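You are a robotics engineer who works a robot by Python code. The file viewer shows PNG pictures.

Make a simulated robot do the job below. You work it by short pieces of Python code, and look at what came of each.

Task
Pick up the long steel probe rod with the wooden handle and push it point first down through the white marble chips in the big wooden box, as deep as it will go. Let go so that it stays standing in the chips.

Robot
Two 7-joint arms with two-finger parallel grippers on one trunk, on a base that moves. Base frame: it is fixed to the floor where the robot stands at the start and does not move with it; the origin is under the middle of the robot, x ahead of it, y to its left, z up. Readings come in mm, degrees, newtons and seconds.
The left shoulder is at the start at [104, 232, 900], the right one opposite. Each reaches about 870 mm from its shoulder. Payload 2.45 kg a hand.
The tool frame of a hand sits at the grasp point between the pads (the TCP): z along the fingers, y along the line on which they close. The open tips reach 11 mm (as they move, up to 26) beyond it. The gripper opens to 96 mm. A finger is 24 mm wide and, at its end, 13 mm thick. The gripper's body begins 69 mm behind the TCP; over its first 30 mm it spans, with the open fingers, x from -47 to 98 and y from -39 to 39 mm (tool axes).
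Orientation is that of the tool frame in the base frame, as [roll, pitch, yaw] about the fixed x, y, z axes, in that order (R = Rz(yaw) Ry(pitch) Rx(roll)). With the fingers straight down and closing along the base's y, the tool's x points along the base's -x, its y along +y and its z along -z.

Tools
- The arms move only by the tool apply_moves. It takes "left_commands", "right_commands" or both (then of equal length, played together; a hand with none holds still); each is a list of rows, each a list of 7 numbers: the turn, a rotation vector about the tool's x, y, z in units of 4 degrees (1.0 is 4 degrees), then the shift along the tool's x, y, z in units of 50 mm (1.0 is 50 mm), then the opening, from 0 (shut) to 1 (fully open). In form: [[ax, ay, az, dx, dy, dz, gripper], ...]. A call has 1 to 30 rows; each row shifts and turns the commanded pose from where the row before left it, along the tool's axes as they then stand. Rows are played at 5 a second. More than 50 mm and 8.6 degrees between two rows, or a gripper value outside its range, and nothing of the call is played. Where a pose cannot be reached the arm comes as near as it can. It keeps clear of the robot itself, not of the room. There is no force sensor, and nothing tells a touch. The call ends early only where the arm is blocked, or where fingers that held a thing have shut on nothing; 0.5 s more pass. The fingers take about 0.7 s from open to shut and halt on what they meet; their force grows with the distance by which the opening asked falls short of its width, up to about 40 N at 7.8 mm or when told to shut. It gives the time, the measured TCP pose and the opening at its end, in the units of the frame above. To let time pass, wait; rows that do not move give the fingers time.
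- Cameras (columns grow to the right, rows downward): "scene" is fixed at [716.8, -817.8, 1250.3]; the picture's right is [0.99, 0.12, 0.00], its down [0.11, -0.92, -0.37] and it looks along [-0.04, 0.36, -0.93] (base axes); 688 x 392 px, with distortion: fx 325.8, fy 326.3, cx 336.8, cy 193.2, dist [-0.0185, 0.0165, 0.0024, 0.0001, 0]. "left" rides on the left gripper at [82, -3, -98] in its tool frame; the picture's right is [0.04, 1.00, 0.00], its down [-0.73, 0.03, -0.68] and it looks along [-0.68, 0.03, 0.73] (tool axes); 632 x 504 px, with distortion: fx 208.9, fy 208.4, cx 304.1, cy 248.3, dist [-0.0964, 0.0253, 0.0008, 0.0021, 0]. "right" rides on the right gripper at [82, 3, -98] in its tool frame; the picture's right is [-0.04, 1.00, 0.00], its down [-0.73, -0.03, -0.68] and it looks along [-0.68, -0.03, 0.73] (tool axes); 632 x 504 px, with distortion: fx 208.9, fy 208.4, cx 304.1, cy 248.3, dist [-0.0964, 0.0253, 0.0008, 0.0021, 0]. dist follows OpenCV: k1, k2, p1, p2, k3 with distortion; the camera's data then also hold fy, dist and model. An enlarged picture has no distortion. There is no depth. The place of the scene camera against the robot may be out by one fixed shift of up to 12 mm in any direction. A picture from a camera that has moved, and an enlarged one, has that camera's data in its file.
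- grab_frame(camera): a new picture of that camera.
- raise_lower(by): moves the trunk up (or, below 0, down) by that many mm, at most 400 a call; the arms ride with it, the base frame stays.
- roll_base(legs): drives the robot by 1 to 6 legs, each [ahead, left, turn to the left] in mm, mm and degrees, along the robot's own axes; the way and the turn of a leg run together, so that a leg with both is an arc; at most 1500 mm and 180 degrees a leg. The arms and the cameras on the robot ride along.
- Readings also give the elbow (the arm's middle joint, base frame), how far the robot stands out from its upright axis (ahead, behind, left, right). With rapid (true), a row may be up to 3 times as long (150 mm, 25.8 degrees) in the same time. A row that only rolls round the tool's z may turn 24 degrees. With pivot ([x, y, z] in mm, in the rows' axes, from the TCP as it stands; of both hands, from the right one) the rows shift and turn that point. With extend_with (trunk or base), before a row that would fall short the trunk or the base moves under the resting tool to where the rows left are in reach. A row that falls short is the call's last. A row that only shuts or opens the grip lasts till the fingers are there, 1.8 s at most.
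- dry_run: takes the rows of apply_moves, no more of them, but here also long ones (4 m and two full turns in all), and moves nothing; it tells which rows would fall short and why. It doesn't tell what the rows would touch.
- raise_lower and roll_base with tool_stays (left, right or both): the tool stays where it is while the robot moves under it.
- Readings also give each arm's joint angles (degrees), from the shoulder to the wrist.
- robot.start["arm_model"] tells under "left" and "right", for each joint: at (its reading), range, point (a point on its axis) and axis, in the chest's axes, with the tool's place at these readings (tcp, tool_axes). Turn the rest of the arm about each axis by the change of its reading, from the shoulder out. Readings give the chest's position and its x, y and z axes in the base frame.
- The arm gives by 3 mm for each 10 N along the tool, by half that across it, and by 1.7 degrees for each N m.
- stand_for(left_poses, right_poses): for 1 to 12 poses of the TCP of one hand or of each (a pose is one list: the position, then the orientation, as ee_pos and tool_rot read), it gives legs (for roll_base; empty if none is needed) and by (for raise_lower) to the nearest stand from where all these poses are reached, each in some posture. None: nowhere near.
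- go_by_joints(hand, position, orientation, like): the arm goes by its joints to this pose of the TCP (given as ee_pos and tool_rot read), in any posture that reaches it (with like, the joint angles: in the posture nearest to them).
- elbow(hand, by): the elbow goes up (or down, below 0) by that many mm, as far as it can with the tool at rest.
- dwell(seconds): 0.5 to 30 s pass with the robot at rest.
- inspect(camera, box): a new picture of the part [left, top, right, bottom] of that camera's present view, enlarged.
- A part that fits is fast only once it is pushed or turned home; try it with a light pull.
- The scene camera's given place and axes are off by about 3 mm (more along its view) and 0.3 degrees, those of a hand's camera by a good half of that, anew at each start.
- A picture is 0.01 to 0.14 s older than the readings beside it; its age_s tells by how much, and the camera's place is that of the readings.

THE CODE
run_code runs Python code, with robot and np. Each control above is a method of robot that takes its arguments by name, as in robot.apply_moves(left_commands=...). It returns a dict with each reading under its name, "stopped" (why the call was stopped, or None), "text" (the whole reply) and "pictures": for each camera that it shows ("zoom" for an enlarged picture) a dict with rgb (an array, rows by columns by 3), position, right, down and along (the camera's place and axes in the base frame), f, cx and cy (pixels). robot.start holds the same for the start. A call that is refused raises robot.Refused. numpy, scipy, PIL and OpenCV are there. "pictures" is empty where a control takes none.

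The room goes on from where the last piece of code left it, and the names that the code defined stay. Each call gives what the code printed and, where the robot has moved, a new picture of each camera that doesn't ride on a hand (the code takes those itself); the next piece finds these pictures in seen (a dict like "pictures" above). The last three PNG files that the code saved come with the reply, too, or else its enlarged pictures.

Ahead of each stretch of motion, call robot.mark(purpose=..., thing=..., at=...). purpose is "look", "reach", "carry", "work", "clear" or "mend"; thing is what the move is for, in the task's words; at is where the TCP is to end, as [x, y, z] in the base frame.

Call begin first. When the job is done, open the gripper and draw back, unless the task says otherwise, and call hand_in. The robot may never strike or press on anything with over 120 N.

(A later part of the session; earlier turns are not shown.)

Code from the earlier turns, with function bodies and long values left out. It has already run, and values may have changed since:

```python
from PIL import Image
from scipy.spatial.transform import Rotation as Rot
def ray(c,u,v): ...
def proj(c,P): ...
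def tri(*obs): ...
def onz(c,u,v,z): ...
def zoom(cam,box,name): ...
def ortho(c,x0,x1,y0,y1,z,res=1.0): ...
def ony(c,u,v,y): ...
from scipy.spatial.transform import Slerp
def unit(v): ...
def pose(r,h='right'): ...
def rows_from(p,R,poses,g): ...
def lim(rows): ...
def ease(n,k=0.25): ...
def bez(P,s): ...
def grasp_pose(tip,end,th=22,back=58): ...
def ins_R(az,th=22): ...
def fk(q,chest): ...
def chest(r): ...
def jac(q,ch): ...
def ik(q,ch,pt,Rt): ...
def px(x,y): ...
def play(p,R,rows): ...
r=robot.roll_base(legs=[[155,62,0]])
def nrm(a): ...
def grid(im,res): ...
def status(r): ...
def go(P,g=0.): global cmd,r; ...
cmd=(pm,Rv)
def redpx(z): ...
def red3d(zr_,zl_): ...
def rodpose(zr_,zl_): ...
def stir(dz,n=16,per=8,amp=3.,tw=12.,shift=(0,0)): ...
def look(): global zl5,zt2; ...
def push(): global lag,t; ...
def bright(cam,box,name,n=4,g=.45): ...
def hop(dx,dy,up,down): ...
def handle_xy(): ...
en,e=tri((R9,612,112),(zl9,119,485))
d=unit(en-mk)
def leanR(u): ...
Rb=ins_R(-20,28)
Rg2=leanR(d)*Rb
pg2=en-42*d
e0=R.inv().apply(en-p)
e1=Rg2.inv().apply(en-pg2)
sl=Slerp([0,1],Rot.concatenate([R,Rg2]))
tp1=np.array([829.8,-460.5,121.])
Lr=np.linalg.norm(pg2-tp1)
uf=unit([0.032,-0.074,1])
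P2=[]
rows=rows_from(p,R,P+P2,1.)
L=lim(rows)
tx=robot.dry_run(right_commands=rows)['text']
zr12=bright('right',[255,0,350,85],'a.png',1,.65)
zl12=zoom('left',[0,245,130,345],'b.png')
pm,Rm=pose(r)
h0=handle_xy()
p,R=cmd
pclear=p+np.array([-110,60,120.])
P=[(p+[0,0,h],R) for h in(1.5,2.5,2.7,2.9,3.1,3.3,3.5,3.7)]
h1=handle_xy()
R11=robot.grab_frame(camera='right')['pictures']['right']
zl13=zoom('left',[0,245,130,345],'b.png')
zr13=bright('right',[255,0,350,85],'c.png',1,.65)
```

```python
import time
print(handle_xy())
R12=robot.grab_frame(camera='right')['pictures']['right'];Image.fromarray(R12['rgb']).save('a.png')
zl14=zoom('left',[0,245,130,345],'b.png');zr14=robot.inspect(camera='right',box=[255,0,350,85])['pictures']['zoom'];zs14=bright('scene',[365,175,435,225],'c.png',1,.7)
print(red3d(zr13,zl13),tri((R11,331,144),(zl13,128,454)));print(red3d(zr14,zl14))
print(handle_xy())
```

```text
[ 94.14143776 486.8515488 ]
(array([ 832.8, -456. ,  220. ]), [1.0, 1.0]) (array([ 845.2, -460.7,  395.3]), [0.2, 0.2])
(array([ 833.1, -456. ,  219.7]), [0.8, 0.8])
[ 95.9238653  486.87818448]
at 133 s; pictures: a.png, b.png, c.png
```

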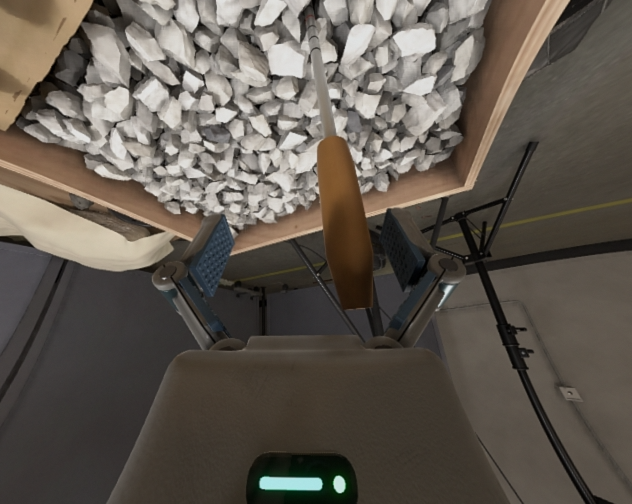

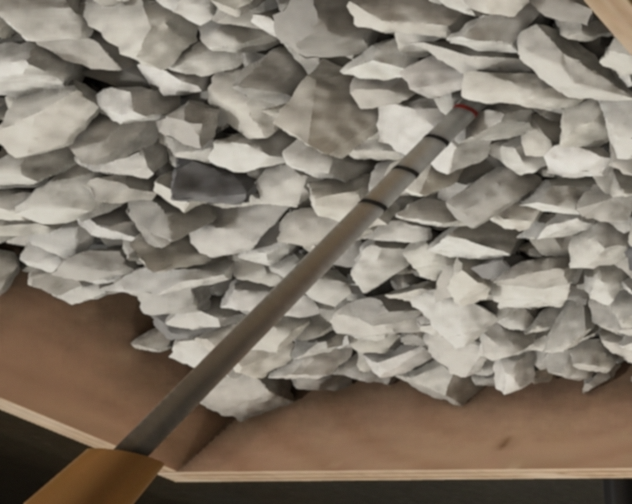

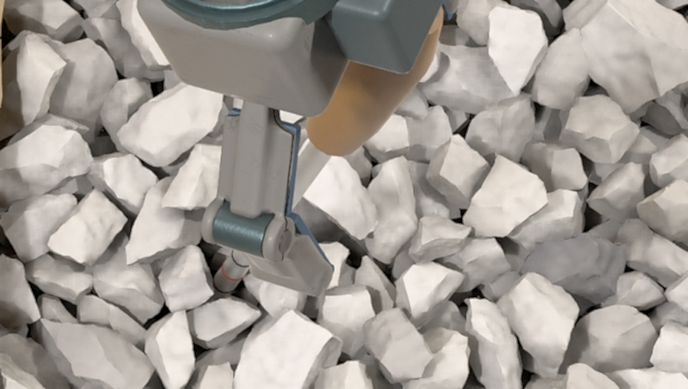

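```python
print(handle_xy())
rr=robot.dwell(seconds=6);print(rr['time_s'],handle_xy())
R13=robot.grab_frame(camera='right')['pictures']['right'];Image.fromarray(R13['rgb']).save('a.png')
zl15=zoom('left',[0,245,130,345],'b.png');zr15=bright('right',[255,0,350,85],'c.png',1,.65);print(red3d(zr15,zl15),handle_xy())
```

```text
[ 95.90794857 486.87726476]
142.7 [ 96.74044911 486.86351706]
(array([ 833.1, -455.8,  219.8]), [0.9, 0.9]) [ 96.66451613 486.88680352]
at 144 s; pictures: scene, a.png, b.png, c.png
```

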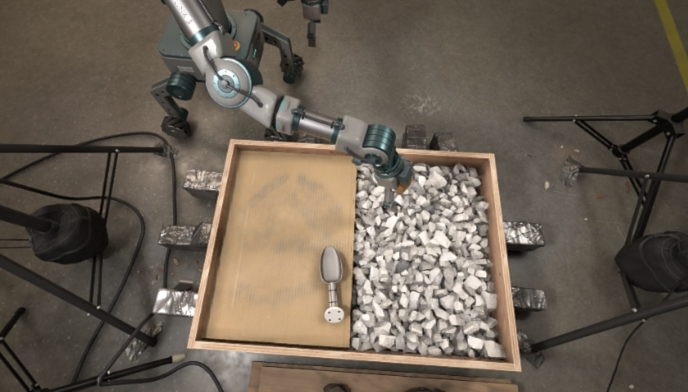

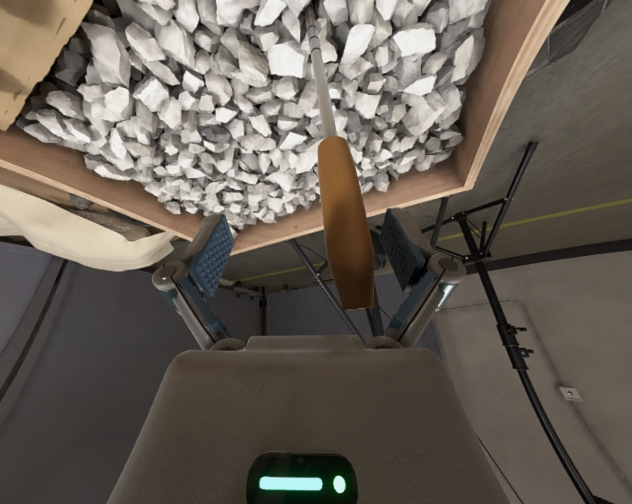

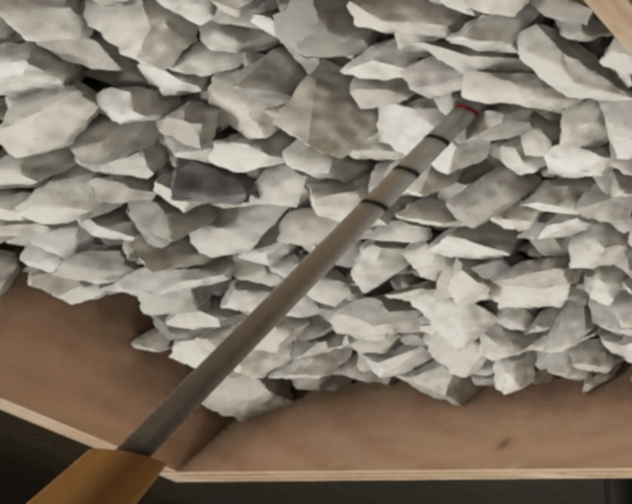

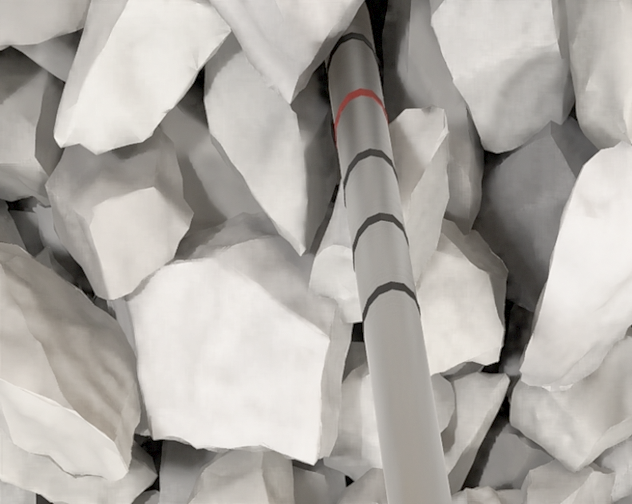

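```python
fe=np.array([845.6,-460.2,395.3]);d2=unit(fe-np.array([833.1,-455.8,219.8]));en2=fe+114*d2
p,R=cmd
P=[(bez([p,p+R.apply([0,22,-70]),pclear],s),R) for s in ease(9,.3)]
for q,Q in P[:6]:print(Q.inv().apply(en2-q).round(0),Q.inv().apply(en2-40*d2-q).round(0))
rows=rows_from(p,R,P,1.);tx=robot.dry_run(right_commands=rows)['text'];print(lim(rows),tx)
if tx.startswith('every'):
    t,lag=go(P,1.);print(handle_xy())
R14=robot.grab_frame(camera='right')['pictures']['right'];Image.fromarray(R14['rgb']).save('a.png')
zl16=zoom('left',[0,245,130,345],'b.png');zs16=zoom('scene',[170,110,540,392],'c.png')
```

```text
[-22.  27. -32.] [-2. 25.  3.]
[-22.  23. -19.] [-3. 21. 15.]
[-26.  18.   2.] [-7. 16. 37.]
[-33.  13.  26.] [-13.  11.  61.]
[-43.   9.  51.] [-24.   7.  85.]
[-56.   6.  76.] [-37.   4. 111.]
(np.float64(0.0), np.float64(29.0), 9) every row is in reach
t 149.3 tip [ 721.6 -399.6  237.3] lag [ 0.9  0.8 -0.6] rot [-0.2 -0.2 -0.2] w 96.2 None [243.5, 59.0, 905.8] [149.9, 62.6, -0.3]
[ 95.48473282 486.87169701]
at 150 s; pictures: scene, a.png, b.png, c.png
```

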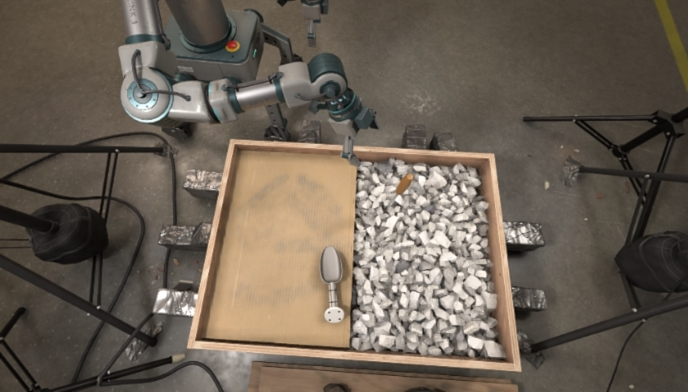

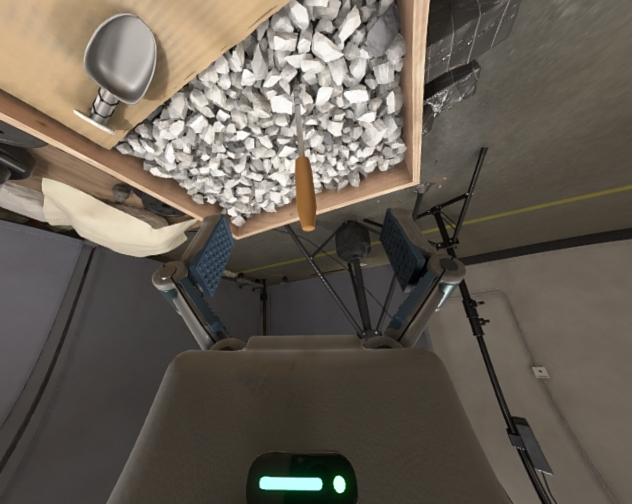

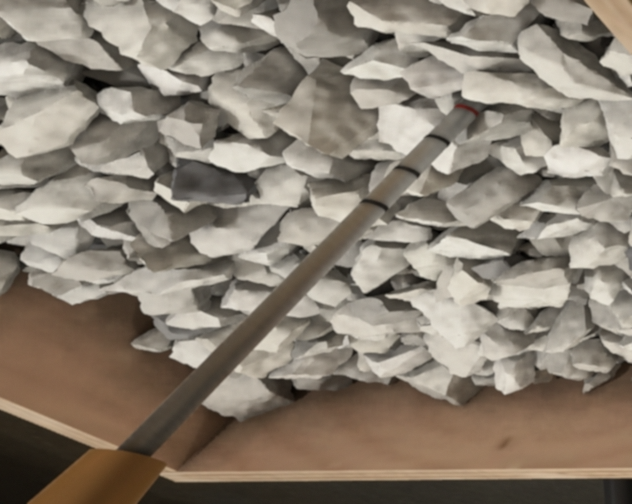

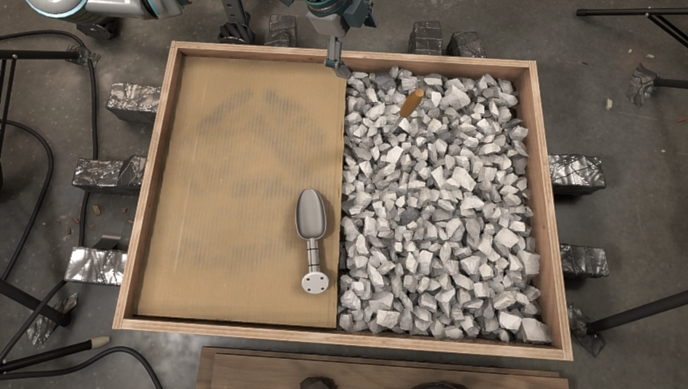

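```python
print(handle_xy())
zl17=zoom('left',[0,245,130,345],'b.png');zr17=zoom('right',[255,65,345,170],'a.png')
red,e=red3d(zr17,zl17);fe,e2=tri((R14,302,159),(zl17,130,454));dd=unit(fe-red)
print(red,e,fe,e2,'tilt',np.degrees(np.arccos(dd[2])),'tip',red-99*dd)
print('scoop shift',onz(zs16,315,283,270)-onz(zs16,318,283,270))
```

```text
[ 97.29577465 486.81983568]
[ 833.3 -456.2  219.7] [0.8, 0.8] [ 845.1 -460.3  394.9] [0.4, 0.4] tilt 4.0783647636104154 tip [ 826.64907661 -453.88908594  120.95069674]
scoop shift [-6.1 -0.7  0. ]
at 154 s; pictures: b.png, a.png
```

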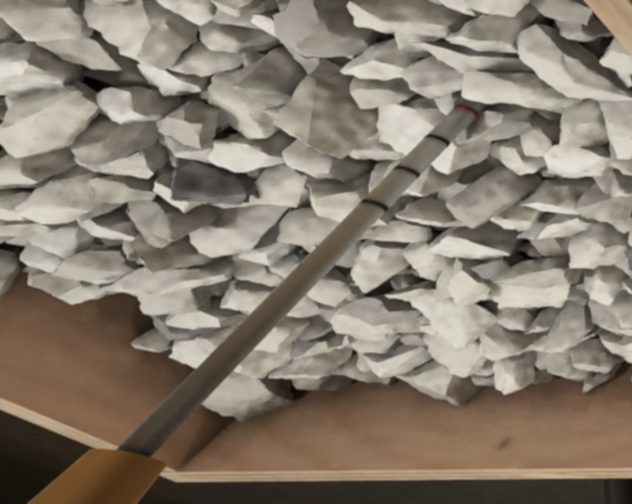

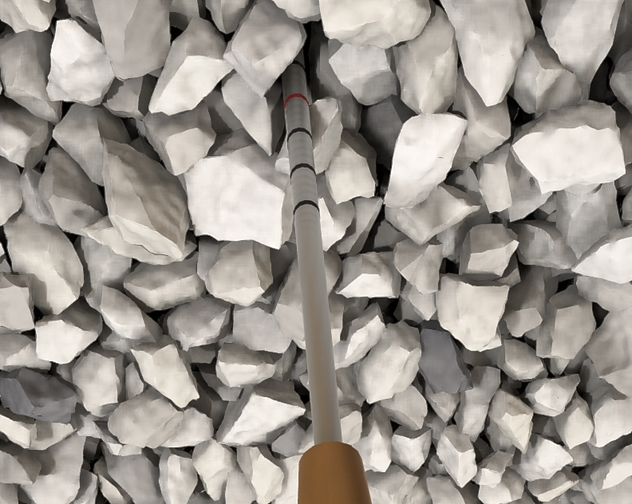

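Request:
hand_in()

```text
Handed in.
```

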